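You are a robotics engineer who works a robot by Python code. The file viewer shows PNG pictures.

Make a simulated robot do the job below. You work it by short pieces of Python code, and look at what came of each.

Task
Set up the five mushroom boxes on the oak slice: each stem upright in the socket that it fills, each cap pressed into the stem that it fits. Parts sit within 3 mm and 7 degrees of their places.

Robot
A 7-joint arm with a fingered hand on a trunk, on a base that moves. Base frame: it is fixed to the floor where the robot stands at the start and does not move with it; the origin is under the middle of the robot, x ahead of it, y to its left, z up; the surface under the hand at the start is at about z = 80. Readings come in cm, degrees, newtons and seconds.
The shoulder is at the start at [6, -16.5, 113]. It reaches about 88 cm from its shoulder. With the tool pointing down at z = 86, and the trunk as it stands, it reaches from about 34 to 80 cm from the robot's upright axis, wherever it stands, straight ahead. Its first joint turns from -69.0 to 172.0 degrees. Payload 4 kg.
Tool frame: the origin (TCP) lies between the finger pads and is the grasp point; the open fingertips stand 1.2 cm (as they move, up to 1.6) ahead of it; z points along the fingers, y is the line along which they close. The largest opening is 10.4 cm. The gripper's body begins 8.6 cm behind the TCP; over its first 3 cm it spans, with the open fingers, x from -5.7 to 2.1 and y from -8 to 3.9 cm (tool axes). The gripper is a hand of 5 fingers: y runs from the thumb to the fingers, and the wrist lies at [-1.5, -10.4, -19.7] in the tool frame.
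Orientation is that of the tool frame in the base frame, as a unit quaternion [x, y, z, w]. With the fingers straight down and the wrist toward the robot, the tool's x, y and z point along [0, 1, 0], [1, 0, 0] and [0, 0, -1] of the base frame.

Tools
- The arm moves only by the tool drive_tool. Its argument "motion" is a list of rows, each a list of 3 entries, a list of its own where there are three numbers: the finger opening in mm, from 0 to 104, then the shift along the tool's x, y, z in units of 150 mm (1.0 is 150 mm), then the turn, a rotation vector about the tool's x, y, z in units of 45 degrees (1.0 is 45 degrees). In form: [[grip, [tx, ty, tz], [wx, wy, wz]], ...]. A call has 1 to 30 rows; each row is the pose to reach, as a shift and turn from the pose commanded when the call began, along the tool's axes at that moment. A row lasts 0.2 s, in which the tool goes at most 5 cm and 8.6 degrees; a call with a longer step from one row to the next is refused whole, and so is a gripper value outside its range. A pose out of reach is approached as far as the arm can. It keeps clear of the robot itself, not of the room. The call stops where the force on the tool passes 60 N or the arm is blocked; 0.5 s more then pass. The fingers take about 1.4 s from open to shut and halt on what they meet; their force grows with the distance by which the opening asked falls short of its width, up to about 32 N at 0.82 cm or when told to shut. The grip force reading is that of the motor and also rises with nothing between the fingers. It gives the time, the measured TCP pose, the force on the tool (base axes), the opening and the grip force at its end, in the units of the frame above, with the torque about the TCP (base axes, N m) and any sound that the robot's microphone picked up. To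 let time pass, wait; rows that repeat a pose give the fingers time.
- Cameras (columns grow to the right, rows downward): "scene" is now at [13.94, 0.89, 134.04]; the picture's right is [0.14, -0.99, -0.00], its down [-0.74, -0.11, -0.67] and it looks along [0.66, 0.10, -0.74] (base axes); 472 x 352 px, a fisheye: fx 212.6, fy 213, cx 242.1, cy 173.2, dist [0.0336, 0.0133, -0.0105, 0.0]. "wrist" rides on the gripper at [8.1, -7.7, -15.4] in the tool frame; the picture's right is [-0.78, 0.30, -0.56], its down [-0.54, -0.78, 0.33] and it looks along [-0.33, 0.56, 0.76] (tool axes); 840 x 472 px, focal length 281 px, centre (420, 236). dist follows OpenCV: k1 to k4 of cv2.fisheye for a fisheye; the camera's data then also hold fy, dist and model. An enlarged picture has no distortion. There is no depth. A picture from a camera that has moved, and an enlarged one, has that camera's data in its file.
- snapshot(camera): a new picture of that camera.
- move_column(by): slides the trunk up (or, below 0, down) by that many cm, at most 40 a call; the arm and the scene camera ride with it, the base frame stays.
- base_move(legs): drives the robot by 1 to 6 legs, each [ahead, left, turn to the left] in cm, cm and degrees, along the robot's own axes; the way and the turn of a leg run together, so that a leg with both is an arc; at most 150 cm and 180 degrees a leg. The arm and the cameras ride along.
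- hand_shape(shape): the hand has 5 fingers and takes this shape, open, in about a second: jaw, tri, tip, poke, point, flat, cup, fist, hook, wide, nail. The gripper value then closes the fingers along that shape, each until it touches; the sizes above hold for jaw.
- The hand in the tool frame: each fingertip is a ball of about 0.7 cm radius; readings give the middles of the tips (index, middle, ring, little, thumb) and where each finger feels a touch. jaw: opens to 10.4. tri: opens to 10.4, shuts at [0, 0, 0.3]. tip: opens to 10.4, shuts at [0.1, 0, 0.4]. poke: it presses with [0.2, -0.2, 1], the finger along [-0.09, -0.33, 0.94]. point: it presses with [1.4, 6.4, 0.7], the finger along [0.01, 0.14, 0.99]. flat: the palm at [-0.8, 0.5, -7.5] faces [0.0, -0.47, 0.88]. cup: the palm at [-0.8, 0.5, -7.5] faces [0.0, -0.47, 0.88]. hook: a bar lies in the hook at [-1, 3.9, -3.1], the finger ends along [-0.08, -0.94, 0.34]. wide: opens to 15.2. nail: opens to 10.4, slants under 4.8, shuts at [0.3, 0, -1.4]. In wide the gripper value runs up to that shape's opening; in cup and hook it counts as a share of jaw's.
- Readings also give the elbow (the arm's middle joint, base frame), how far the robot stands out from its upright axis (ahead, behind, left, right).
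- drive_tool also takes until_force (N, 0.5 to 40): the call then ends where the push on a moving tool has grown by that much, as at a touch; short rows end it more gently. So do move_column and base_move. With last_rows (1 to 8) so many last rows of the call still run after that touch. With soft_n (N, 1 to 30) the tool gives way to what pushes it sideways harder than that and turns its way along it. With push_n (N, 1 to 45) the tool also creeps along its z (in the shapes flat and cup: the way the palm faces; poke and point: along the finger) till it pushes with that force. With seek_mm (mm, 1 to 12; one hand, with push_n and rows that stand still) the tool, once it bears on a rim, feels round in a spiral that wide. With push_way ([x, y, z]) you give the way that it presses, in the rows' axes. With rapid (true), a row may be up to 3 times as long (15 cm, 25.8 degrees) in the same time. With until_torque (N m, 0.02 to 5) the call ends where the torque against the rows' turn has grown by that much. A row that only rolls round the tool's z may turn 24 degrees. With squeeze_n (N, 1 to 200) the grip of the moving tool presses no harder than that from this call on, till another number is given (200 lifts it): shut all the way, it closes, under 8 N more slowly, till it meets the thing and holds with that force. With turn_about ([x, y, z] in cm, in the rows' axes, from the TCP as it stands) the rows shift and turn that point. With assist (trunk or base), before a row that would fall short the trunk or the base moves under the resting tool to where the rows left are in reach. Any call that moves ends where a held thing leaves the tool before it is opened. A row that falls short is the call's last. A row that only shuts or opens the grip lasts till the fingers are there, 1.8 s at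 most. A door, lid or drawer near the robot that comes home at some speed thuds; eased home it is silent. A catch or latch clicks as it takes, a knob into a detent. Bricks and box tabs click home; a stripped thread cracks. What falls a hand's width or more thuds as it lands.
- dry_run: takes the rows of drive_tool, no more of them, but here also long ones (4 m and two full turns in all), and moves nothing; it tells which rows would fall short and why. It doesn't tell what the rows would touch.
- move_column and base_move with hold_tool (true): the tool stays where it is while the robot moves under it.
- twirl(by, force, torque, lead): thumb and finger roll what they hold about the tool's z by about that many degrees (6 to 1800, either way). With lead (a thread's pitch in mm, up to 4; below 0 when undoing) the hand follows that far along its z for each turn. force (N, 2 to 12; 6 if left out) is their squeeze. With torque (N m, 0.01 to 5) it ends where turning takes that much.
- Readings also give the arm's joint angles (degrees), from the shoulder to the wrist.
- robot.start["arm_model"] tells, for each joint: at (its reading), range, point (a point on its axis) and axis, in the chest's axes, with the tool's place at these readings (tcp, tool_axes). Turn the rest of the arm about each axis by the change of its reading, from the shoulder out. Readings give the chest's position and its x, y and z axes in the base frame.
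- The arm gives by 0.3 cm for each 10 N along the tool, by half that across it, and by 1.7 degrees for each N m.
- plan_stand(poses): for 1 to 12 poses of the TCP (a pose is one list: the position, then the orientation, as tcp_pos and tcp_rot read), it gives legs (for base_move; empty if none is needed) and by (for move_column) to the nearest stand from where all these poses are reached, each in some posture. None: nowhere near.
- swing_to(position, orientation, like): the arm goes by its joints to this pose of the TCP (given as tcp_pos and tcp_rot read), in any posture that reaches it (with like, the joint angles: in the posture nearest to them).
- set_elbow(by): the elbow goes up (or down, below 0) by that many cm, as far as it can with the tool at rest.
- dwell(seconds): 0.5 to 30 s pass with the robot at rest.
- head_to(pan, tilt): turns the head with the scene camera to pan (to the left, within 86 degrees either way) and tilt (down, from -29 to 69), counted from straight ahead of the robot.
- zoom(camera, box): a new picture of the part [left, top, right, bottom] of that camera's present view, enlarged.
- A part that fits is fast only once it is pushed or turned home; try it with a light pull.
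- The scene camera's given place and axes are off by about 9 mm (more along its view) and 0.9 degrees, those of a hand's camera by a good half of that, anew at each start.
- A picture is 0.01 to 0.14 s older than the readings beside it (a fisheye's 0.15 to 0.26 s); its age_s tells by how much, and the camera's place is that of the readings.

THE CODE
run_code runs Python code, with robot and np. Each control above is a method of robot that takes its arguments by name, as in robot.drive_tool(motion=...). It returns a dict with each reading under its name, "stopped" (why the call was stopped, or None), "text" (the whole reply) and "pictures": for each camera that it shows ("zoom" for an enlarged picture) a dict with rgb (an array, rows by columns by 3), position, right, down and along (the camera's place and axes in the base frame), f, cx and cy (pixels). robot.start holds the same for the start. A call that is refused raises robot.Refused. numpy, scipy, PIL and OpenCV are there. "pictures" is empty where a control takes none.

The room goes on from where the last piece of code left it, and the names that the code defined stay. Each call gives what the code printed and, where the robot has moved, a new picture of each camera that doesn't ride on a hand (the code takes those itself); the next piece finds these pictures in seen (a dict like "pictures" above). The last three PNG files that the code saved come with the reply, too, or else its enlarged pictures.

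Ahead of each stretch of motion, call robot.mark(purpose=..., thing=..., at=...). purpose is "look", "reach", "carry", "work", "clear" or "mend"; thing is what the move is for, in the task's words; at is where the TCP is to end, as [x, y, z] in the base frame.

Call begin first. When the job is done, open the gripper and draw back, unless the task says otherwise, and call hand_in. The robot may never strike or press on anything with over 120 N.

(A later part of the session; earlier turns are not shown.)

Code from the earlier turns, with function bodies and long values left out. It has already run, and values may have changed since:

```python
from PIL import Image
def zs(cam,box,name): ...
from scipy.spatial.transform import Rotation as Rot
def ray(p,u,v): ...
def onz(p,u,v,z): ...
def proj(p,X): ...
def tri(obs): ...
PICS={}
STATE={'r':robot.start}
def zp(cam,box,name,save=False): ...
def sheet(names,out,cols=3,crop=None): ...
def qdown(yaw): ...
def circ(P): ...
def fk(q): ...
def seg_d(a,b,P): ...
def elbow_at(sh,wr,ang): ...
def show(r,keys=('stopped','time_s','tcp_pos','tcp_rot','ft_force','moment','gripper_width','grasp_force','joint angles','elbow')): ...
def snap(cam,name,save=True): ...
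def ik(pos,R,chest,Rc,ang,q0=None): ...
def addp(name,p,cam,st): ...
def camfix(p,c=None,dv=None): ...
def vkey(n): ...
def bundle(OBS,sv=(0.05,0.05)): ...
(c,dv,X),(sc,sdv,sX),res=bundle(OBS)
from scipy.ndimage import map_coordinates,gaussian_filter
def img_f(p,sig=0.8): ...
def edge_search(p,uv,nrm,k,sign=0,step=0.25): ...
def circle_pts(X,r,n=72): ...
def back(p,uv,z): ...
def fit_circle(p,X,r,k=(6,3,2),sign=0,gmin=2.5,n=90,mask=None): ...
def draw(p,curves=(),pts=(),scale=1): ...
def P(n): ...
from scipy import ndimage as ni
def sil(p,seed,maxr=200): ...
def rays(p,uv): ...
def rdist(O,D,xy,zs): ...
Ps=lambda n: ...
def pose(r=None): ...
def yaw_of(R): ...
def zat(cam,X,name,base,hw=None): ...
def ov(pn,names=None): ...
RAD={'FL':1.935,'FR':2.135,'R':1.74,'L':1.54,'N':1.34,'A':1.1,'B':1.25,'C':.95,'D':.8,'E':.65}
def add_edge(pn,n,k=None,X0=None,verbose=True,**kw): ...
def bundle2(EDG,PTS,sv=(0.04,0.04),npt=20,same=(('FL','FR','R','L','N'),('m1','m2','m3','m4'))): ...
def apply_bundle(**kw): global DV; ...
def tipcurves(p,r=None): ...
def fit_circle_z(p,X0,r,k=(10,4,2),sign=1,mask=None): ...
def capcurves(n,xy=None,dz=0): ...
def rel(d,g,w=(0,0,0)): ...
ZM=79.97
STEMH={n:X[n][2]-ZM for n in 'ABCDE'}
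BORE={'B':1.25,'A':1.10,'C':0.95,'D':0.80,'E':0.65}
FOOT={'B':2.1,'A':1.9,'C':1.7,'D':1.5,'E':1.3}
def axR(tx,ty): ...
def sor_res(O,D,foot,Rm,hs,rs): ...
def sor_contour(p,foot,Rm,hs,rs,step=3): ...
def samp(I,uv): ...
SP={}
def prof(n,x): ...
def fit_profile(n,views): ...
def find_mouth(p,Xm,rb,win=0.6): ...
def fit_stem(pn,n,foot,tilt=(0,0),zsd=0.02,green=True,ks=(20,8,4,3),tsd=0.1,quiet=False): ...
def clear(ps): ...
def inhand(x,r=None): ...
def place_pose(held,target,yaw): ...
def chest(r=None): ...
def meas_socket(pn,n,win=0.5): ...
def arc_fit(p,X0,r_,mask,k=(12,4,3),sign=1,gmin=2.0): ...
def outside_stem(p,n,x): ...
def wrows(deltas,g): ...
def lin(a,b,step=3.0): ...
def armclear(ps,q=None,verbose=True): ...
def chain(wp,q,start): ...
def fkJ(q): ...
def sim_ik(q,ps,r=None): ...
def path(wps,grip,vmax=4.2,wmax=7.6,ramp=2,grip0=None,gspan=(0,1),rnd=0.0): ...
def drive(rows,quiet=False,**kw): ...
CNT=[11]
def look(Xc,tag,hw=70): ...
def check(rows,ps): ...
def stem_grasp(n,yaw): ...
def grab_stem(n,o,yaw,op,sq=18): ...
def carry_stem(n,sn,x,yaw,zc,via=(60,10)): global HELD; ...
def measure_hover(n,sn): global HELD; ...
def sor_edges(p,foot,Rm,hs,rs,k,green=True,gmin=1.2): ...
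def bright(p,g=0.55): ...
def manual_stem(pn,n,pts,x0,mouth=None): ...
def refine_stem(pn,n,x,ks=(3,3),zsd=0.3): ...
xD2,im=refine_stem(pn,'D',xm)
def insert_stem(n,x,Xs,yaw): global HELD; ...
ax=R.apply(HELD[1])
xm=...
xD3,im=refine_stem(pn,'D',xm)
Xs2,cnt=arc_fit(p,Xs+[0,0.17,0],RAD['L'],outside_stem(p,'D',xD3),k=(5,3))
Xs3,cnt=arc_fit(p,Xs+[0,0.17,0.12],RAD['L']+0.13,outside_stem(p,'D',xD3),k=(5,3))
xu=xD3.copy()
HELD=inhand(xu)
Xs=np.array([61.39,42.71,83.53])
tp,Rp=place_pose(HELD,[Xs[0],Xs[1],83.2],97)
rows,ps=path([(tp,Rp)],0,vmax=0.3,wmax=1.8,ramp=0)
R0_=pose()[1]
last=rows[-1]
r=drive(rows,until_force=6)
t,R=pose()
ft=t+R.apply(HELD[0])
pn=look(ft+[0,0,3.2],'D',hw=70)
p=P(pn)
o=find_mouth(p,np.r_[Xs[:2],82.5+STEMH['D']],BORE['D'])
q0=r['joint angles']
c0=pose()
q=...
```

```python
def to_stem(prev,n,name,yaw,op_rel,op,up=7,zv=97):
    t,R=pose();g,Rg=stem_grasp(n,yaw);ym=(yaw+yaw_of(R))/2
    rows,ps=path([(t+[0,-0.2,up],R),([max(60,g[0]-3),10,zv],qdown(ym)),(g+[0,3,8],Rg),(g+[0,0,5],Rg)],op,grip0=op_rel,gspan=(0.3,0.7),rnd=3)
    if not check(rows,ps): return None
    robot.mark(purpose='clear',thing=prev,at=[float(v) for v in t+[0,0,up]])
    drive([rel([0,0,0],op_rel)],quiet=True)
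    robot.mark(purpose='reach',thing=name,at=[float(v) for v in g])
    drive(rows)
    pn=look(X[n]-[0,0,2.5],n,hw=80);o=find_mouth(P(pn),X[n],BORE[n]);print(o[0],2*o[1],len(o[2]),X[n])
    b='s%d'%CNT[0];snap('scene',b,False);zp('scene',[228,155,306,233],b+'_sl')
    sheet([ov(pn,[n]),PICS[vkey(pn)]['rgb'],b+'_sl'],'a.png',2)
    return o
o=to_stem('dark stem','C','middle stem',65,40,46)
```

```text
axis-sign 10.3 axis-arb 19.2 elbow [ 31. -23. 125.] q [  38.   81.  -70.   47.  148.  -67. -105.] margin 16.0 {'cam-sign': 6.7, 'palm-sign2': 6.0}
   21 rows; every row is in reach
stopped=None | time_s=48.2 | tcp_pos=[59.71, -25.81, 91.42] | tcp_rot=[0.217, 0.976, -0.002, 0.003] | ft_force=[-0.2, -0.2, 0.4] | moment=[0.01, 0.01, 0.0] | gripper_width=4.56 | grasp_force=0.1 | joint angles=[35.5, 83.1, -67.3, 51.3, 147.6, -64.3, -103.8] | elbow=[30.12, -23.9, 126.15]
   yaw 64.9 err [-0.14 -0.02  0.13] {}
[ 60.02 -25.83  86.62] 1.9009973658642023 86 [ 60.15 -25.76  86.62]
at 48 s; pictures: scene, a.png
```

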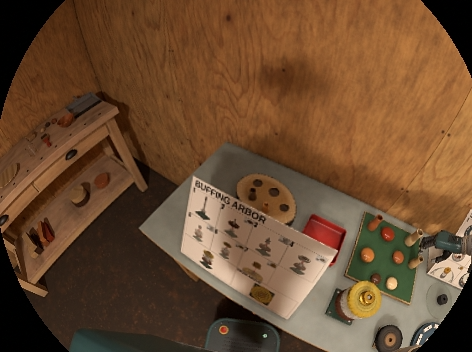

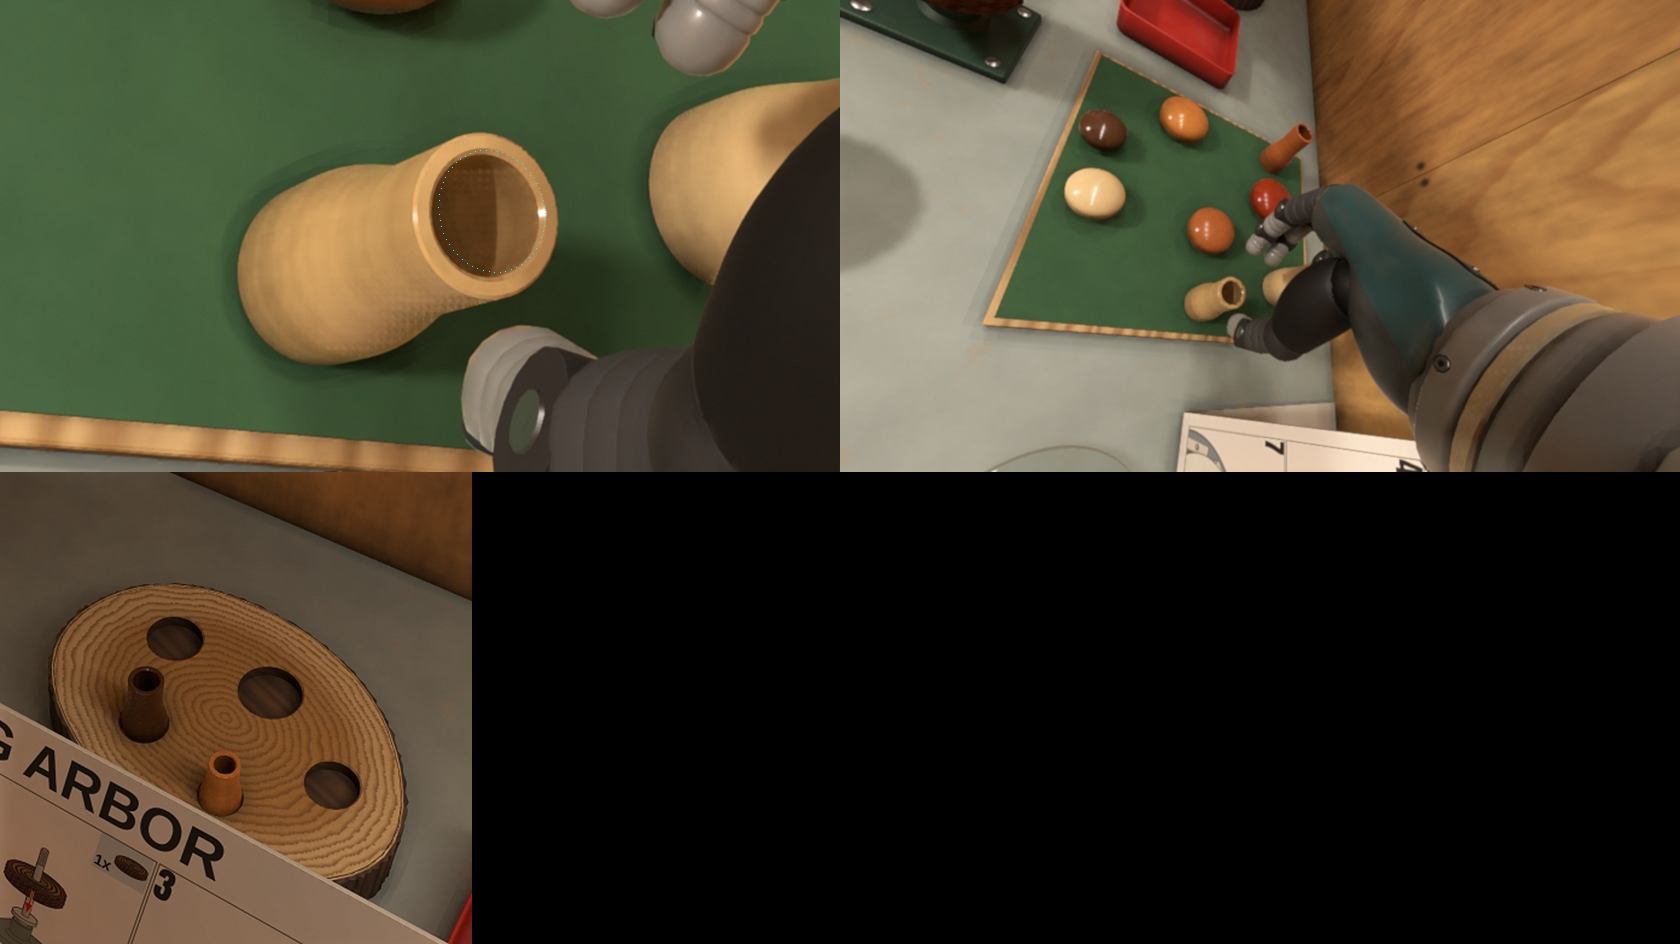

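```python
def grad_img(p):
    if '_g' not in p:
        I=img_f(p);p['_g']=(np.stack([ni.sobel(I[...,i],1) for i in range(3)],2)/8,np.stack([ni.sobel(I[...,i],0) for i in range(3)],2)/8)
    return p['_g']
def find_mouth(p,Xm,rb,win=0.6,step=0.04):
    I=img_f(p).sum(2);a=circle_pts([0,0,0],1,36);g=np.arange(-win,win+.01,step)
    C=np.array(Xm)+np.stack(np.meshgrid(g,g,[0]),-1).reshape(-1,3)
    def v(r_):
        u=proj(p,(C[:,None]+a[None]*r_).reshape(-1,3));return map_coordinates(I,[u[:,1],u[:,0]],order=0,mode='nearest').reshape(len(C),-1)
    s_=np.clip(v(rb+0.06)-v(rb-0.06),-20,35).sum(1)
    return fit_circle(p,C[s_.argmax()],rb,k=(5,3,3),sign=1,gmin=1.2)
def global_stem(pn,n,foot,ax,win=0.9):
    p=P(pn);H=STEMH[n];hs,rs=SP[n];gx,gy=grad_img(PICS[pn])
    Xm=np.array(foot)+H*np.array(ax);o=find_mouth(p,Xm,BORE[n],win);M=o[0];best=None
    # outline normals from a reference contour, moved with the tilt
    hk=np.linspace(0.45,H*0.7,14);rk=np.interp(hk,hs,rs)
    for tx in np.radians(np.arange(-9,9.1,1.0)):
        for ty in np.radians(np.arange(-9,9.1,1.0)):
            Rm=axR(tx+ax[0],ty+ax[1]);f_=M-Rm[:,2]*H
            cl=(p['position']-f_)@Rm;ph=np.arctan2(cl[1],cl[0]);an=ph+np.linspace(-1.5,1.5,40)
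            arc=np.c_[rk[0]*np.cos(an),rk[0]*np.sin(an),np.full(40,0.45)]
            s1=np.c_[rk*np.cos(ph+1.5),rk*np.sin(ph+1.5),hk][1:];s2=np.c_[rk*np.cos(ph-1.5),rk*np.sin(ph-1.5),hk][:0:-1]
            uv=proj(p,np.vstack([s2,arc,s1])@Rm.T+f_);tn=np.gradient(uv,axis=0);nr=np.c_[tn[:,1],-tn[:,0]];nr/=np.linalg.norm(nr,axis=1)[:,None]+1e-9
            sc=0
            for d_ in (-2,0,2):
                u=uv+d_*nr;sc=np.maximum(sc,np.linalg.norm(samp(gx,u)*nr[:,:1]+samp(gy,u)*nr[:,1:],axis=1))
            sc=np.minimum(sc,5).sum()
            if best is None or sc>best[0]: best=(sc,np.r_[f_,tx+ax[0],ty+ax[1]])
    return refine_stem(pn,n,best[1],ks=(6,4,3,3))
def grab_stem(n,o,yaw,op,sq=26):
    X[n][:2]=o[0][:2];g,Rg=stem_grasp(n,yaw)
    rows,ps=path([(g,Rg)],op,vmax=2.0,ramp=1)
    rows+= [[0.0,rows[-1][1],rows[-1][2]]]*3
    r=drive(rows,squeeze_n=sq);print(r['fingertips'])
    pn=look(X[n]-[0,0,STEMH[n]*0.4],n,hw=80 if n in 'C' else 90)
    x,im=global_stem(pn,n,[*X[n][:2],ZM],[0,0,1]);Image.fromarray(im).save('a.png');print('inhand',inhand(x))
    return x
xC=grab_stem('C',o,65,46)
```

```text
stopped=None | time_s=51.5 | tcp_pos=[59.68, -25.8, 86.39] | tcp_rot=[0.219, 0.976, -0.001, -0.005] | ft_force=[-0.1, 0.2, -0.1] | moment=[0.03, 0.01, -0.02] | gripper_width=1.74 | grasp_force=21.3 | joint angles=[33.2, 75.4, -66.6, 41.1, 148.3, -65.8, -108.5] | elbow=[32.19, -22.45, 121.78]
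   yaw 64.7 err [-0.1   0.05  0.27] {'mean force': [-0.15, -0.15, 0.21], 'touch': [[0.48, 0.84, 0.42], [-0.94, 1.14, 0.31], None, None, [-0.12, -1.21, 0.16]]}
[[0.94, 1.06, 0.4], [-0.88, 1.73, 0.32], [-2.49, -0.68, -6.11], [-3.59, -0.75, -6.72], [-0.01, -1.68, 0.24]]
refined [ 60.29 -26.12  79.99] [0.52 1.05] 215 73
inhand (array([-0.75, -0.  ,  6.39]), array([ 0.01,  0.02, -1.  ]))
at 51 s; pictures: scene, a.png
```

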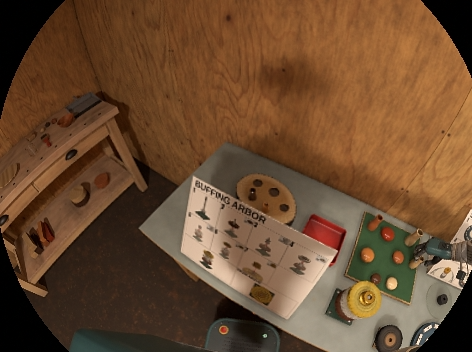

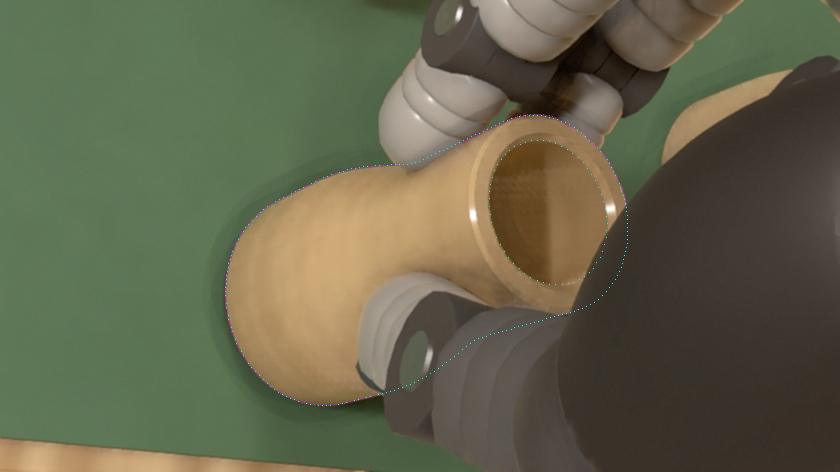

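```python
r=robot.dwell(seconds=0.6);show(r);print(r['fingertips'],r.get('touch'))
pn=look(X['C']-[0,0,STEMH['C']*0.4],'C',hw=80)
xC,im=global_stem(pn,'C',xC[:3],axR(*xC[3:])[:,2]);Image.fromarray(im).save('a.png');print('inhand',inhand(xC))
```

```text
stopped=None | time_s=52.1 | tcp_pos=[59.68, -25.81, 86.4] | tcp_rot=[0.219, 0.976, -0.001, -0.005] | ft_force=[0.1, 0.9, 0.0] | moment=[-0.01, 0.05, -0.03] | gripper_width=1.63 | grasp_force=24.0 | joint angles=[33.2, 75.4, -66.6, 41.1, 148.3, -65.8, -108.5] | elbow=[32.19, -22.45, 121.78]
[[0.75, 0.99, 0.37], [-0.88, 1.73, 0.32], [-2.51, -0.72, -6.52], [-3.72, -0.6, -7.0], [-0.01, -1.68, 0.24]] [[0.54, 0.84, 0.34], [-0.74, 1.27, 0.31], None, None, [-0.09, -1.19, 0.25]]
refined [ 60.36 -26.17  80.  ] [0.32 1.25] 212 69
inhand (array([-0.83, -0.01,  6.39]), array([ 0.01,  0.02, -1.  ]))
at 52 s; pictures: scene, a.png
```

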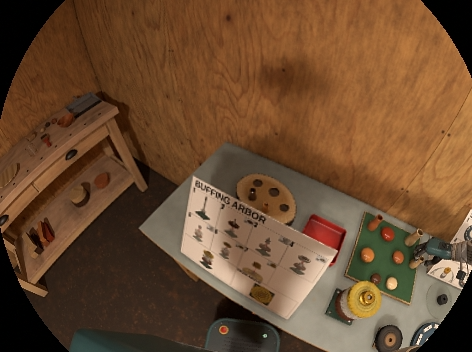

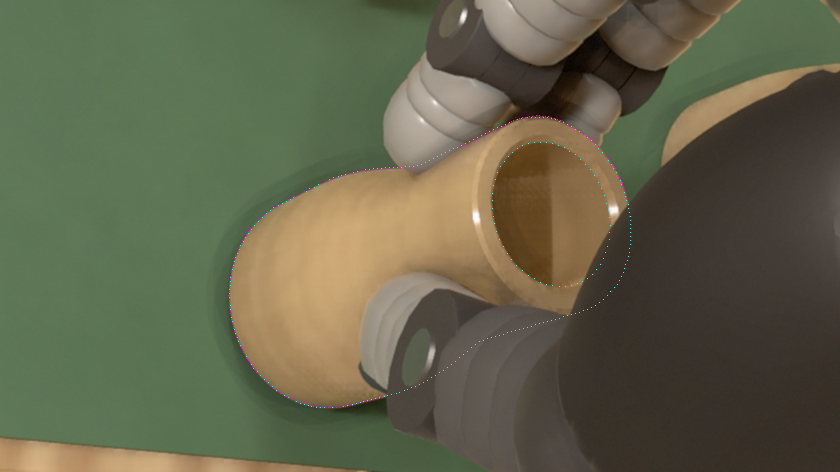

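```python
GOFF=np.array([0.05,0.0,0])
X['C'][:2]=xC[:2]+[0.02,0.05];g,Rg=stem_grasp('C',65);t,R=pose();STATE['exp']=t.copy()
robot.mark(purpose='mend',thing='middle stem',at=[float(v) for v in g])
d=R.inv().apply(g-t);print(d)
r=drive([rel([0,0,0],38),rel(d*0.6,38),rel(d,38)])
pn=look(X['C']-[0,0,2.5],'C',hw=80);o=find_mouth(P(pn),X['C'],BORE['C']);t,R=pose();e=R.inv().apply(o[0]-t);print('mouth in tool',e,len(o[2]))
d=np.r_[e[:2]-GOFF[:2],0];d=d if np.linalg.norm(d)>0.12 else d*0
r=drive([rel(d,33),rel(d,0),rel(d,0),rel(d,0)],squeeze_n=20);print(r['fingertips'])
pn=look(X['C']-[0,0,STEMH['C']*0.4],'C',hw=80)
xC,im=global_stem(pn,'C',[*o[0][:2],ZM],[0,0,1]);Image.fromarray(im).save('a.png');print('inhand',inhand(xC))
```

```text
[-0.82  0.02  0.27]
stopped=None | time_s=54.2 | tcp_pos=[60.54, -26.23, 86.06] | tcp_rot=[0.219, 0.976, 0.0, -0.005] | ft_force=[-0.2, 0.2, -0.3] | moment=[0.0, -0.03, 0.01] | gripper_width=3.76 | grasp_force=0.2 | joint angles=[33.9, 73.3, -63.5, 37.0, 144.7, -68.6, -108.0] | elbow=[32.42, -21.73, 120.54]
   yaw 64.7 err [ 0.12 -0.09 -0.06] {}
mouth in tool [ 0.04 -0.21 -0.56] 81
stopped=None | time_s=56.7 | tcp_pos=[60.32, -26.44, 86.13] | tcp_rot=[0.219, 0.976, -0.001, -0.005] | ft_force=[0.1, -1.7, 0.3] | moment=[-0.03, -0.03, -0.02] | gripper_width=1.73 | grasp_force=13.9 | joint angles=[33.7, 73.2, -63.4, 36.4, 144.9, -68.9, -108.5] | elbow=[32.4, -21.63, 120.66]
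   yaw 64.7 err [-0.06 -0.07  0.03] {'mean force': [0.23, -0.09, 0.41], 'touch': [[0.65, 1.05, 0.42], [-0.5, 0.98, 0.45], None, None, [0.04, -1.4, 0.36]]}
[[0.93, 1.47, 0.45], [-0.89, 1.45, 0.39], [-2.46, -0.67, -6.56], [-3.57, -0.57, -7.0], [0.03, -1.87, 0.27]]
refined [ 60.44 -26.55  80.05] [-0.92  0.54] 279 86
inhand (array([-0.21, -0.03,  6.07]), array([ 0.03, -0.  , -1.  ]))
at 57 s; pictures: scene, a.png
```

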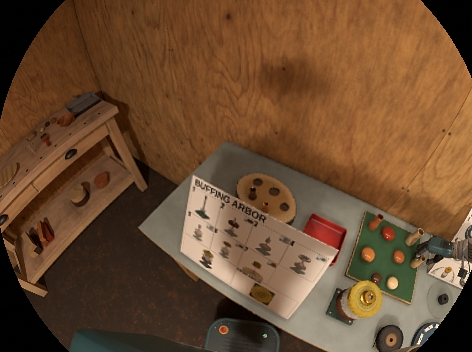

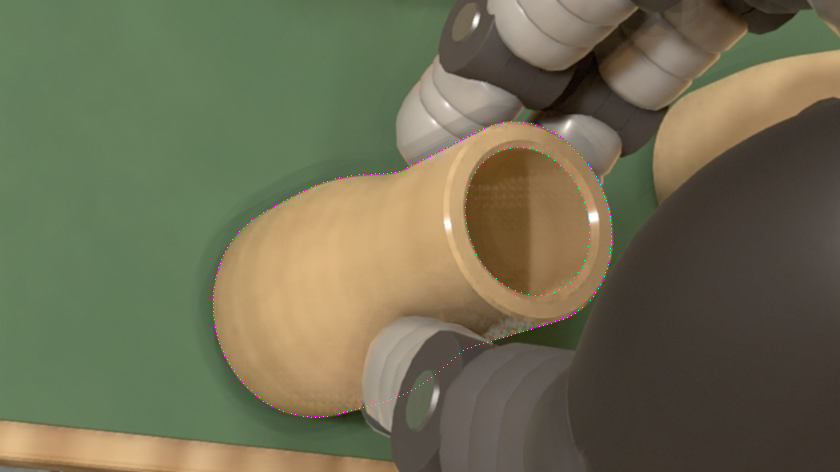

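```python
def carry_stem(n,sn,x,yaw,zc,via=(60,10),hov=2.2):
    global HELD
    HELD=inhand(x);ft,ax=HELD;top=ft+ax*(STEMH[n]-0.9)
    ax2=np.array([ax[0]*0.3,ax[1]*0.3,-1]);ax2/=np.linalg.norm(ax2);HELD=(top-ax2*(STEMH[n]-0.9),ax2)
    tp,Rp=place_pose(HELD,X[sn]+[0,0,hov],yaw);t,R=pose();zt=zc+HELD[0][2]
    rows,ps=path([(np.r_[t[:2],max(t[2]+7,zt-2)],R),([*via,zt+1],qdown((yaw+yaw_of(R))/2)),([tp[0],tp[1],zt+0.5],Rp),(tp,Rp)],0,rnd=2.5)
    return rows,ps,tp
def measure_hover(n,sn):
    global HELD
    t,R=pose();ft=t+R.apply(HELD[0]);ax=R.apply(HELD[1])
    pn=look(ft+[0,0,STEMH[n]*0.33],n,hw=90 if n=='C' else 100)
    x,im=global_stem(pn,n,ft,ax,0.6);print('pred',ft,np.degrees(ax[:2]))
    p=P(pn);o=find_mouth(p,X[sn],RAD[sn],0.4)
    Xs,cnt=arc_fit(p,o[0],RAD[sn],outside_stem(p,n,x),k=(3,3));print('socket',Xs,cnt,o[0],2*o[1],'stored',X[sn])
    HELD=inhand(x);print('inhand',HELD)
    q=dict(p);q['rgb']=im;Image.fromarray(draw(q,[circle_pts(Xs,RAD[sn],90)])).save('a.png')
    return x,Xs
RAD.update(R=1.755,FL=1.955,FR=2.155)
rows,ps,tp=carry_stem('C','R',xC,85,89.5)
if check(rows,ps):
    robot.mark(purpose='carry',thing='middle stem',at=[float(v) for v in tp-[0,0,3.3]])
    r=drive(rows);print(r['fingertips']);xC2,Xs=measure_hover('C','R')
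```

```text
axis-sign 14.8 axis-arb 18.5 elbow [ 44.  -6. 115.] q [ 56.  39. -69.  82.  86. -53. -36.] margin 20.0 {'cam-sign': 7.5, 'palm-sign2': 3.8}
   19 rows; every row is in reach
stopped=None | time_s=61.4 | tcp_pos=[62.19, 30.0, 91.47] | tcp_rot=[0.044, 0.999, 0.001, -0.001] | ft_force=[-0.6, -0.6, -0.7] | moment=[-0.02, 0.0, -0.01] | gripper_width=1.52 | grasp_force=20.3 | joint angles=[54.9, 40.5, -68.1, 84.0, 84.9, -53.0, -35.5] | elbow=[43.88, -5.98, 115.05]
   yaw 85.0 err [-0.33 -0.37 -0.08] {'touch': [[0.7, 1.04, 0.45], [-0.62, 0.94, 0.46], None, None, [0.1, -1.34, 0.28]]}
[[0.92, 1.45, 0.46], [-0.89, 1.45, 0.39], [-2.54, -0.52, -6.51], [-3.71, -0.65, -7.04], [-0.01, -1.75, 0.27]]
refined [62.35 29.76 85.33] [-1.08  2.68] 253 89
pred [62.28 29.97 85.39] [-0.37 -0.12]
socket [62.52 30.07 83.27] 30 [62.5  30.07 83.27] 3.4674655455086687 stored [62.57 30.33 83.27]
inhand (array([-0.2 , -0.23,  6.14]), array([ 0.03,  0.05, -1.  ]))
at 61 s; pictures: scene, a.png
```

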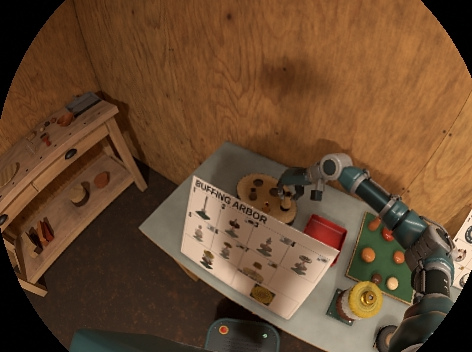

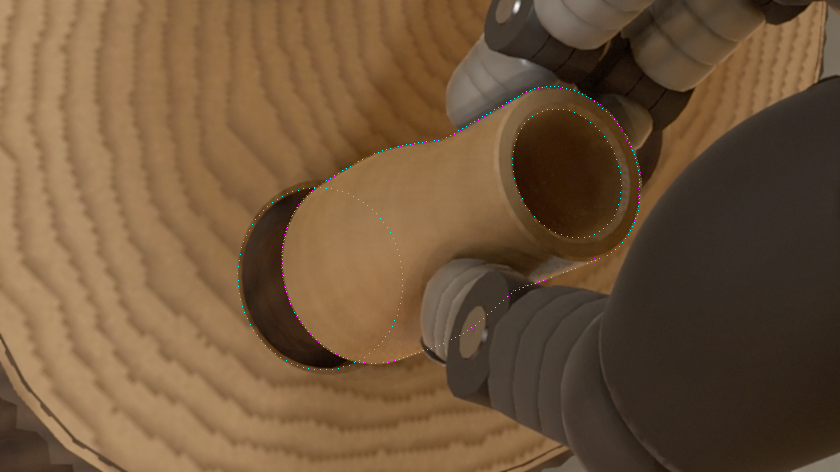

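```python
def near_rim(n,sn,x,Xs,yaw):
    global HELD
    HELD=inhand(x);STATE['exp']=pose()[0]
    tp,Rp=place_pose(HELD,Xs+[0,0,0.55],yaw)
    rows,ps=path([(tp,Rp)],0,vmax=1.0,wmax=2.5,ramp=1)
    drive(rows);t,R=pose();ft=t+R.apply(HELD[0]);ax=R.apply(HELD[1])
    pn=look(ft+[0,0,STEMH[n]*0.42],n,hw=85 if n=='C' else 95);p=P(pn)
    x2,im=refine_stem(pn,n,np.r_[ft,ax[:2]],ks=(8,5,3,3));print('pred',ft)
    # socket: search its visible arc
    I=img_f(p).sum(2);a=circle_pts([0,0,0],1,90);g=np.arange(-0.45,0.46,0.03);best=None
    for dx in g:
        for dy in g:
            C=Xs+[dx,dy,0];ui=proj(p,C+a*(RAD[sn]-0.04));uo=proj(p,C+a*(RAD[sn]+0.05));m=(a[:,:2]@(p['position']-C)[:2])>0
            s_=np.clip(map_coordinates(I,[uo[m,1],uo[m,0]],order=0,mode='nearest')-map_coordinates(I,[ui[m,1],ui[m,0]],order=0,mode='nearest'),-20,60).sum()
            if best is None or s_>best[0]:best=(s_,C)
    Xs2,cnt=arc_fit(p,best[1],RAD[sn],outside_stem(p,n,x2),k=(3,3));print('socket',Xs2,cnt,'offset',(Xs2-x2[:3]))
    q=dict(p);q['rgb']=im;Image.fromarray(draw(q,[circle_pts(Xs2,RAD[sn],90)])).save('a.png')
    HELD=inhand(x2)
    return x2,Xs2
def seat(n,x2,Xs2,f=6):
    dxy=(Xs2-x2[:3])[:2];dz=x2[2]-82.2;STATE['exp']=pose()[0]
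    zs_=[0.05,0.35]+list(np.arange(0.7,dz+0.75,0.3))
    r=drive(wrows([[*dxy,-z] for z in zs_],0),until_force=f);t,R=pose();ft=t+R.apply(HELD[0]);print('foot by pose',ft)
    pn=look(ft+[0,0,STEMH[n]*0.55],n,hw=85 if n=='C' else 95);p=P(pn)
    o=find_mouth(p,np.r_[Xs2[:2],82.25+STEMH[n]],BORE[n]);print('mouth',o[0],2*o[1],len(o[2]),'socket',Xs2)
    Image.fromarray(draw(bright(p,0.7),[circle_pts(Xs2,FOOT[n]+0.05),circle_pts(np.r_[Xs2[:2],82.25+STEMH[n]],BORE[n])])).save('a.png')
    return r
xC3,Xs2=near_rim('C','R',xC2,Xs,85)
```

```text
stopped=None | time_s=62.4 | tcp_pos=[62.69, 30.28, 89.9] | tcp_rot=[0.046, 0.999, 0.025, -0.01] | ft_force=[0.4, -0.2, 0.1] | moment=[-0.02, 0.0, -0.04] | gripper_width=1.52 | grasp_force=20.0 | joint angles=[52.5, 39.4, -66.6, 80.3, 88.5, -51.1, -40.9] | elbow=[43.29, -6.03, 113.79]
   yaw 84.7 err [ 0.21  0.26 -0.06] {'touch': [[0.69, 1.12, 0.4], [-0.62, 0.97, 0.49], None, None, [0.08, -1.32, 0.31]]}
refined [62.64 30.45 83.63] [ 1.7  -0.94] 84 56
pred [62.76 30.34 83.76]
socket [62.33 30.27 83.27] 32 offset [-0.3  -0.18 -0.36]
at 62 s; pictures: scene, a.png
```

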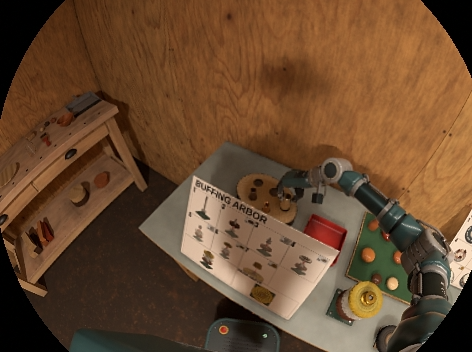

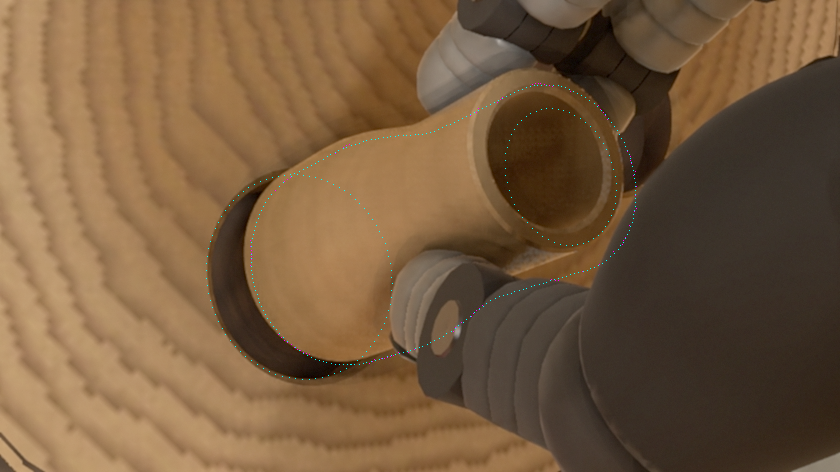

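```python
for k in [k for k in PICS if k[0]=='w' and '_' not in k]:
    p=PICS[k];R=Rot.from_quat(p['tcp_rot']);print(k,R.inv().apply(p['position']-np.array(p['tcp_pos'])),np.round(R.inv().apply(p['along'])*100,1),end='\n' if int(k[1:])%2 else '   ')
pn='w%d_C'%CNT[0];p=P(pn);t,R=pose();H0=inhand(xC2,PICS['w%d'%(CNT[0]-1)])
xC3,im=global_stem(pn,'C',t+R.apply(H0[0]),R.apply(H0[1]),0.6);print(inhand(xC3),H0,STATE['r']['fingertips'])
Xs2,cnt=arc_fit(p,Xs2,RAD['R'],outside_stem(p,'C',xC3),k=(3,3));print(Xs2,cnt,Xs2-xC3[:3])
q=dict(p);q['rgb']=im;Image.fromarray(draw(q,[circle_pts(Xs2,RAD['R'],90)])).save('a.png')
```

```text
w1 [  7.92  -7.56 -15.55] [-33.4  55.7  76.1]
w2 [  8.02  -7.65 -15.29] [-33.4  55.8  76. ]   w0 [  8.18  -7.66 -15.49] [-33.2  55.6  76.2]   w3 [  8.02  -7.65 -15.29] [-33.4  55.8  76. ]
w4 [  8.11  -7.83 -15.25] [-33.5  55.5  76.1]   w5 [  8.06  -7.87 -15.26] [-33.6  55.5  76.1]
w6 [  8.05  -7.74 -15.45] [-33.6  55.5  76.1]   w7 [  8.01  -7.61 -15.19] [-33.3  55.8  76. ]
w8 [  8.1   -7.65 -15.52] [-33.6  55.5  76.1]   w9 [  8.06  -7.91 -15.38] [-33.4  55.7  76. ]
w10 [  7.98  -7.86 -15.35] [-33.4  55.5  76.2]   w11 [  8.22  -7.65 -15.4 ] [-33.5  55.7  76. ]
w12 [  8.01  -7.7  -15.36] [-33.3  55.5  76.2]   w13 [  8.    -7.83 -15.34] [-33.5  55.6  76. ]
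w14 [  8.    -7.92 -15.45] [-33.3  55.7  76.1]   w15 [  8.01  -7.93 -15.44] [-33.3  55.7  76.1]
w16 [  8.11  -7.68 -15.41] [-33.4  55.6  76.1]   w17 [  8.08  -7.87 -15.58] [-33.6  55.4  76.2]
w18 [  7.97  -7.81 -15.24] [-33.4  55.5  76.1]   w19 [  7.86  -7.8  -15.26] [-33.2  55.9  76. ]
w20 [  7.86  -7.8  -15.25] [-33.2  55.9  76. ]   w21 [  8.09  -7.69 -15.36] [-33.4  55.5  76.2]
w22 [  7.91  -7.76 -15.36] [-33.5  55.7  76. ]   w23 [  7.88  -7.81 -15.37] [-33.4  55.6  76.1]
w24 [  8.07  -7.77 -15.31] [-33.   55.7  76.2]   refined [62.5  30.44 83.72] [-0.13 -0.16] 259 88
(array([ 0.07, -0.16,  6.18]), array([ 0.02,  0.05, -1.  ])) (array([-0.2 , -0.23,  6.14]), array([ 0.03,  0.05, -1.  ])) [[0.92, 1.45, 0.46], [-0.89, 1.45, 0.39], [-2.54, -0.52, -6.51], [-3.71, -0.65, -7.04], [-0.01, -1.75, 0.27]]
[62.33 30.28 83.27] 34 [-0.17 -0.16 -0.45]
at 62 s; pictures: a.png
```

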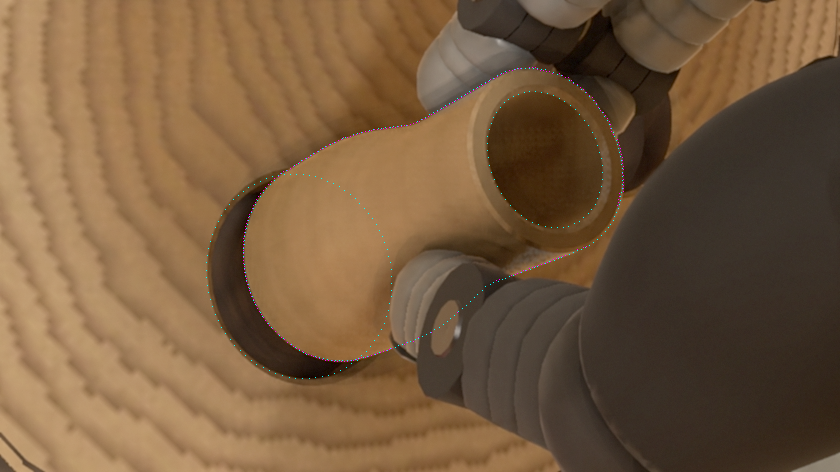

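```python
HELD=inhand(xC3)
r=seat('C',xC3,Xs2)
```

```text
stopped=stopped in row 8: the force on the tool changed by as much as was asked; the commanded pose now lies on the row's line, as far along as the tool got | time_s=64.8 | tcp_pos=[62.59, 30.22, 88.22] | tcp_rot=[0.045, 0.999, 0.024, -0.01] | ft_force=[-0.3, -0.9, 2.5] | moment=[0.01, -0.04, -0.04] | gripper_width=1.52 | grasp_force=19.9 | joint angles=[51.0, 38.6, -66.5, 78.6, 88.3, -50.0, -42.6] | elbow=[43.12, -5.45, 113.08]
   yaw 84.8 err [0.07 0.1  0.  ] {'touch': [[0.77, 1.1, 0.39], [-0.56, 1.04, 0.49], None, None, [-0.03, -1.33, 0.33]]}
foot by pose [62.4  30.37 82.04]
mouth [62.45 30.17 88.9 ] 1.884931566170811 81 socket [62.33 30.28 83.27]
at 65 s; pictures: scene, a.png
```

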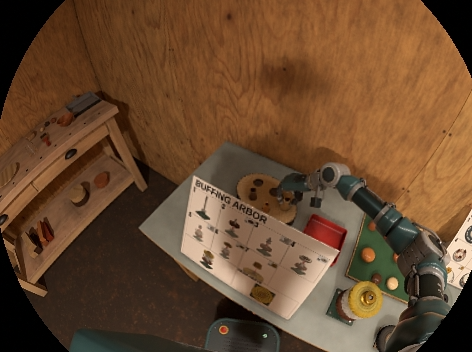

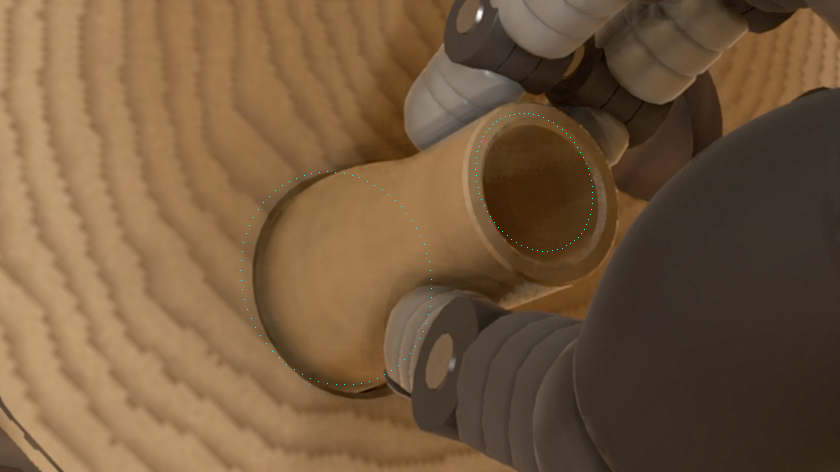

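```python
q0=r['joint angles'];c0=pose()
for n,sn,y1s,y2s in [('A','FL',(65,),(55,70))]:
  for y1 in y1s:
    g=np.r_[X[n][:2],X[n][2]-0.6];s_=np.r_[X[sn][:2],82.2+STEMH[n]-0.6]
    q,cur=chain([(c0[0]+[0,0,7],c0[1]),(np.array([66,10,97.]),qdown((y1+85)/2)),(g+[0,0,7],qdown(y1)),(g,qdown(y1))],q0,c0)
    for y2 in y2s: chain([(g+[0,0,10],qdown(y1)),(np.array([68,15,99.]),qdown(y2)),(s_+[0,0,8],qdown(y2)),(s_,qdown(y2))],q,cur)
o=to_stem('middle stem','A','red-brown stem',65,43,49,up=6,zv=96.5)
```

```text
axis-sign 14.3 axis-arb 17.3 elbow [ 37. -17. 117.] q [ 42.  60. -54.  54. 115. -57. -76.] margin 49.0 {'cam-sign': 7.7}
  axis-sign 9.5 axis-arb 19.9 elbow [ 46.   8. 114.] q [ 60.  16. -72.  59.  58. -46.   5.] margin 39.0 {}
  axis-sign 9.9 axis-arb 20.9 elbow [ 46.   9. 115.] q [ 61.  14. -70.  52.  75. -47. -24.] margin 37.0 {}
  axis-sign 13.9 axis-arb 16.8 elbow [ 37. -18. 120.] q [ 45.  65. -54.  61. 113. -59. -70.] margin 51.0 {'cam-sign': 7.7}
   13 rows; every row is in reach
stopped=None | time_s=69.6 | tcp_pos=[70.64, -5.4, 92.12] | tcp_rot=[0.21, 0.978, 0.0, 0.0] | ft_force=[0.7, -0.5, -0.3] | moment=[0.04, -0.02, 0.03] | gripper_width=4.77 | grasp_force=0.2 | joint angles=[44.7, 65.5, -52.9, 62.2, 112.0, -59.7, -69.1] | elbow=[36.55, -18.75, 119.68]
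   yaw 65.8 err [0.09 0.13 0.06] {}
[70.66 -5.37 87.58] 2.2262520622532134 85 [70.59 -5.48 87.58]
at 70 s; pictures: scene, a.png
```

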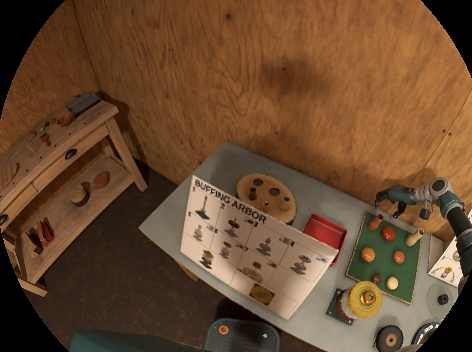

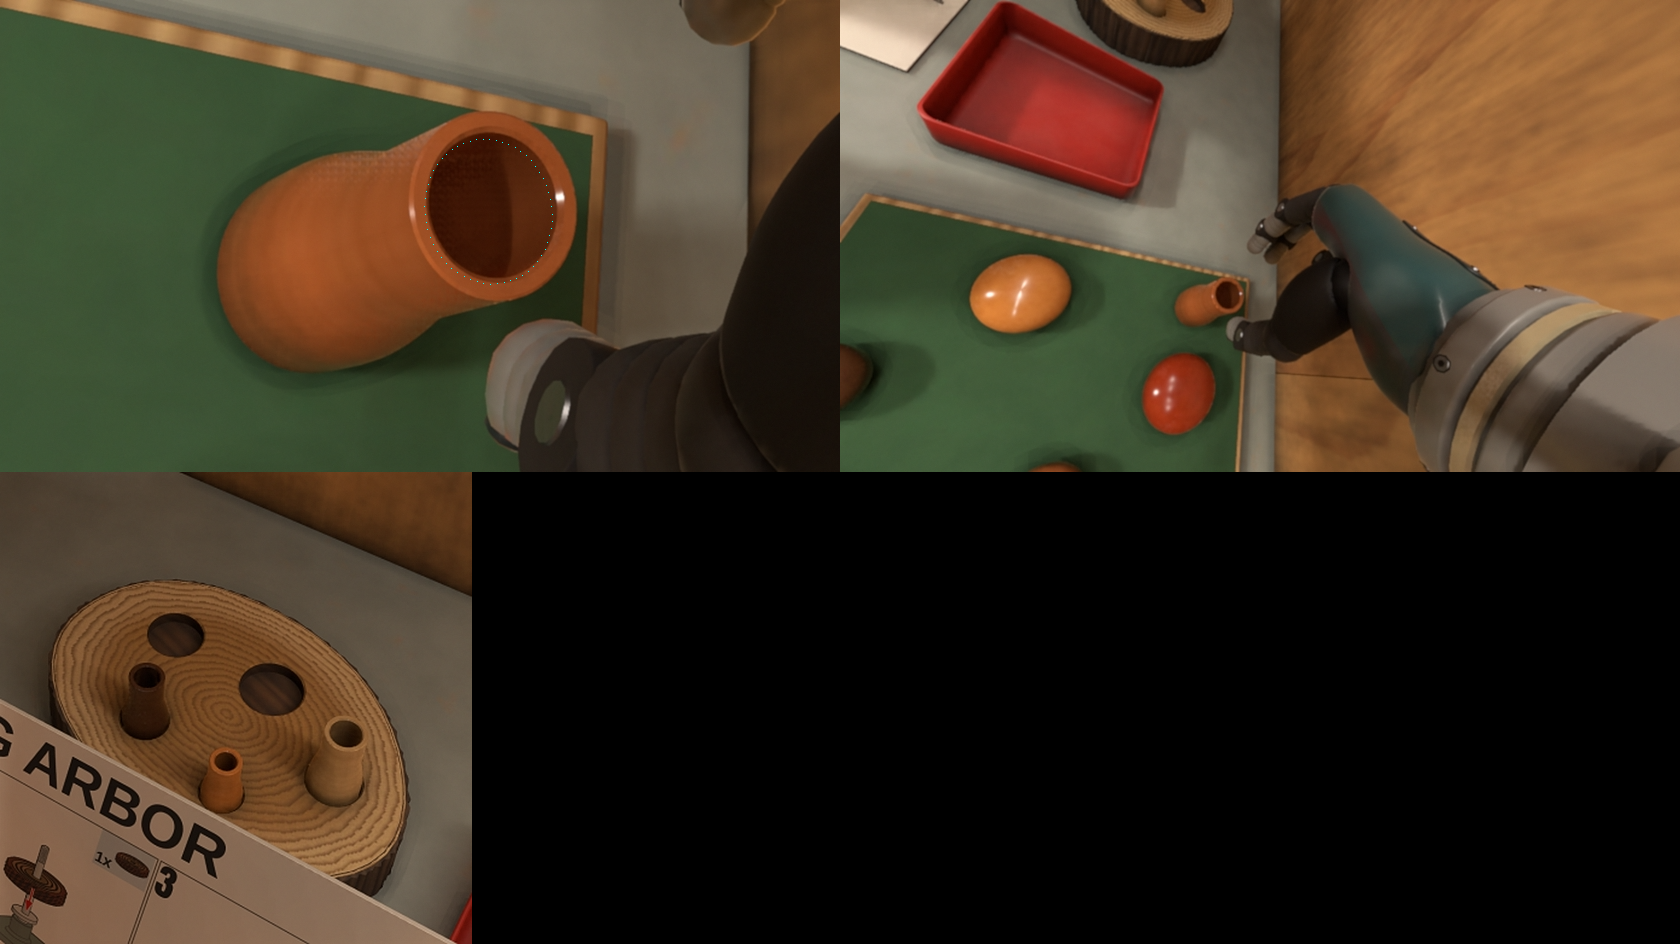

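```python
ks=[k for k in PICS if k[0]=='w' and '_' not in k]
def camM(p):
    M=np.stack([p['right'],p['down'],p['along']],1).astype(float);U,_,Vt=np.linalg.svd(M);return Rot.from_matrix(U@Vt)
MP=np.mean([Rot.from_quat(PICS[k]['tcp_rot']).inv().apply(PICS[k]['position']-np.array(PICS[k]['tcp_pos'])) for k in ks],0)
MR=Rot.concatenate([Rot.from_quat(PICS[k]['tcp_rot']).inv()*camM(PICS[k]) for k in ks]).mean();print(MP)
def cpose(pn=None):
    p=PICS[pn or 'w%d'%CNT[0]];R=camM(p)*MR.inv();return p['position']-R.apply(MP),R
def inhand(x,pn=None):
    t,R=cpose(pn);return R.inv().apply(x[:3]-t),R.inv().apply(axR(*x[3:])[:,2])
print(inhand(xC2,'w23'),inhand(xC3,'w24'),inhand(xC,'w22'),inhand(xD2,'w15'))
print(cpose()[0],pose()[0],STATE['exp'])
def grab_stem(n,o,yaw,op,sq=20):
    X[n][:2]=o[0][:2];g,Rg=stem_grasp(n,yaw);STATE['exp']=cpose()[0]
    rows,ps=path([(g,Rg)],op,vmax=2.0,ramp=1)
    rows+= [[0.0,rows[-1][1],rows[-1][2]]]*3
    r=drive(rows,squeeze_n=sq);print(r['fingertips'])
    pn=look(X[n]-[0,0,STEMH[n]*0.4],n,hw=95)
    x,im=global_stem(pn,n,[*X[n][:2],ZM],[0,0,1]);Image.fromarray(im).save('a.png');print('inhand',inhand(x))
    return x
GOFF=np.array([0.08,-0.1,0])
xA=grab_stem('A',o,65,49)
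```

```text
[  8.02  -7.76 -15.37]
(array([-0.05, -0.16,  6.13]), array([ 0.02,  0.05, -1.  ])) (array([-0.05, -0.17,  6.11]), array([ 0.03,  0.04, -1.  ])) (array([-0.08, -0.03,  6.08]), array([ 0.03, -0.  , -1.  ])) (array([-0.05, -0.1 ,  5.31]), array([-0.04,  0.02, -1.  ]))
[70.73 -5.3  92.31] [70.64 -5.4  92.12] [70.6  -5.45 92.09]
stopped=None | time_s=72.5 | tcp_pos=[70.73, -5.31, 87.04] | tcp_rot=[0.219, 0.976, -0.004, 0.0] | ft_force=[-0.3, -0.9, 0.3] | moment=[-0.02, 0.02, 0.0] | gripper_width=1.95 | grasp_force=18.1 | joint angles=[41.4, 60.6, -52.1, 55.5, 112.1, -56.8, -73.9] | elbow=[37.28, -16.99, 116.94]
   yaw 64.7 err [-0.04  0.01 -0.04] {'mean force': [-0.01, 0.29, 0.66], 'touch': [[0.81, 1.08, 0.4], [-0.63, 0.99, 0.41], None, None, [0.08, -1.64, 0.27]]}
[[0.91, 1.62, 0.46], [-0.9, 1.22, 0.39], [-2.53, -0.69, -5.87], [-3.52, -0.78, -6.48], [0.04, -2.12, 0.33]]
refined [70.54 -5.48 80.11] [-0.12  1.68] 275 90
inhand (array([ 0.21, -0.29,  6.99]), array([ 0.01,  0.02, -1.  ]))
at 73 s; pictures: scene, a.png
```

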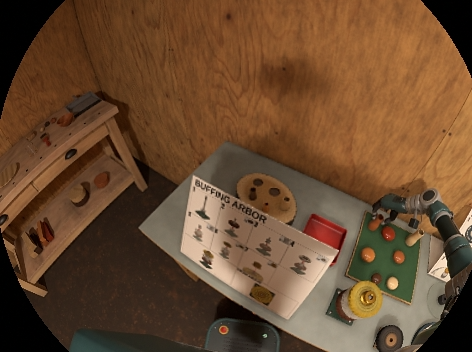

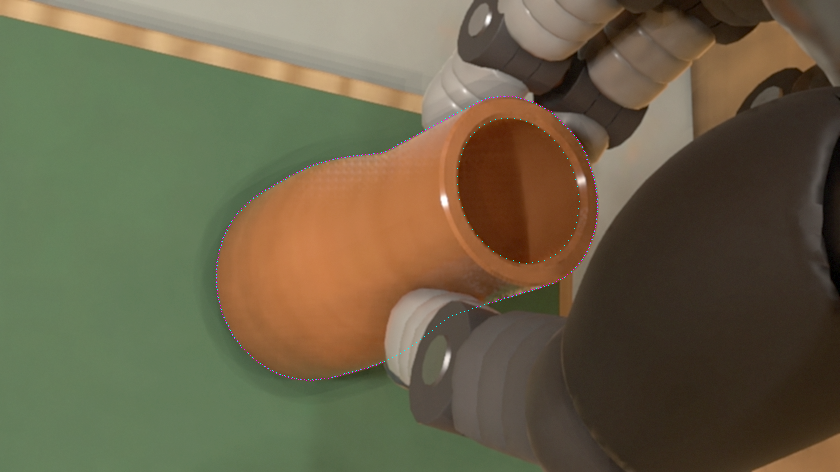

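```python
def measure_hover(n,sn):
    global HELD
    t,R=pose();pn=look(t+R.apply(HELD[0])+[0,0,STEMH[n]*0.33],n,hw=105)
    t,R=cpose();ft=t+R.apply(HELD[0]);ax=R.apply(HELD[1])
    x,im=global_stem(pn,n,ft,ax,0.6);print('pred',ft,np.degrees(ax[:2]))
    p=P(pn);Xs=find_arc(p,n,sn,x,X[sn]);print('socket',Xs,'stored',X[sn],'offset',Xs-x[:3])
    HELD=inhand(x);print('inhand',HELD)
    q=dict(p);q['rgb']=im;Image.fromarray(draw(q,[circle_pts(Xs,RAD[sn],90)])).save('a.png')
    return x,Xs
def find_arc(p,n,sn,x,Xs):
    I=img_f(p).sum(2);a=circle_pts([0,0,0],1,90);g=np.arange(-0.54,0.55,0.03);best=None
    for dx in g:
        for dy in g:
            C=Xs+[dx,dy,0];ui=proj(p,C+a*(RAD[sn]-0.04));uo=proj(p,C+a*(RAD[sn]+0.05));m=(a[:,:2]@(p['position']-C)[:2])>0
            s_=np.clip(map_coordinates(I,[uo[m,1],uo[m,0]],order=0,mode='nearest')-map_coordinates(I,[ui[m,1],ui[m,0]],order=0,mode='nearest'),-20,60).sum()
            if best is None or s_>best[0]:best=(s_,C)
    Xs2,cnt=arc_fit(p,best[1],RAD[sn],outside_stem(p,n,x),k=(3,3));print('arc pts',cnt)
    return Xs2
def near_rim(n,sn,x,Xs,yaw):
    global HELD
    HELD=inhand(x);STATE['exp']=cpose()[0]
    tp,Rp=place_pose(HELD,Xs+[0,0,0.55],yaw)
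    rows,ps=path([(tp,Rp)],0,vmax=1.0,wmax=2.5,ramp=1)
    drive(rows);t,R=pose()
    pn=look(t+R.apply(HELD[0])+[0,0,STEMH[n]*0.42],n,hw=100);p=P(pn)
    t,R=cpose();ft=t+R.apply(HELD[0]);ax=R.apply(HELD[1])
    x2,im=refine_stem(pn,n,np.r_[ft,ax[:2]],ks=(6,4,3,3));print('pred',ft)
    Xs2=find_arc(p,n,sn,x2,Xs);print('socket',Xs2,'offset',(Xs2-x2[:3]))
    q=dict(p);q['rgb']=im;Image.fromarray(draw(q,[circle_pts(Xs2,RAD[sn],90)])).save('a.png')
    HELD=inhand(x2)
    return x2,Xs2
rows,ps,tp=carry_stem('A','FL',xA,68,89.3,via=(69,18),hov=2.0)
if check(rows,ps):
    robot.mark(purpose='carry',thing='red-brown stem',at=[float(v) for v in tp-[0,0,3.1]])
    r=drive(rows);print(r['fingertips']);xA2,Xs=measure_hover('A','FL')
```

```text
axis-sign 11.0 axis-arb 20.4 elbow [ 47.   9. 115.] q [ 63.  16. -69.  56.  72. -50. -18.] margin 39.0 {}
   17 rows; every row is in reach
stopped=None | time_s=76.4 | tcp_pos=[69.2, 43.8, 92.32] | tcp_rot=[0.193, 0.981, 0.005, -0.001] | ft_force=[-1.0, 0.2, -0.6] | moment=[0.01, 0.01, -0.01] | gripper_width=1.49 | grasp_force=20.5 | joint angles=[62.6, 16.6, -69.1, 57.9, 71.5, -49.4, -16.6] | elbow=[46.64, 7.99, 115.2]
   yaw 67.7 err [-0.06 -0.05  0.06] {'touch': [[0.8, 1.06, 0.41], [-0.48, 0.76, 0.58], None, None, [0.08, -1.6, 0.38]]}
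[[1.0, 1.54, 0.45], [-0.82, 1.08, 0.4], [-2.48, -0.43, -6.6], [-3.78, -0.5, -7.01], [0.04, -2.12, 0.33]]
refined [68.68 43.69 85.27] [1.79 1.38] 246 87
pred [68.96 43.83 85.34] [-0.14 -0.22]
arc pts 42
socket [68.97 43.84 83.27] stored [68.92 43.82 83.27] offset [ 0.28  0.15 -2.  ]
inhand (array([ 0.49, -0.43,  7.06]), array([-0.02,  0.04, -1.  ]))
at 76 s; pictures: scene, a.png
```

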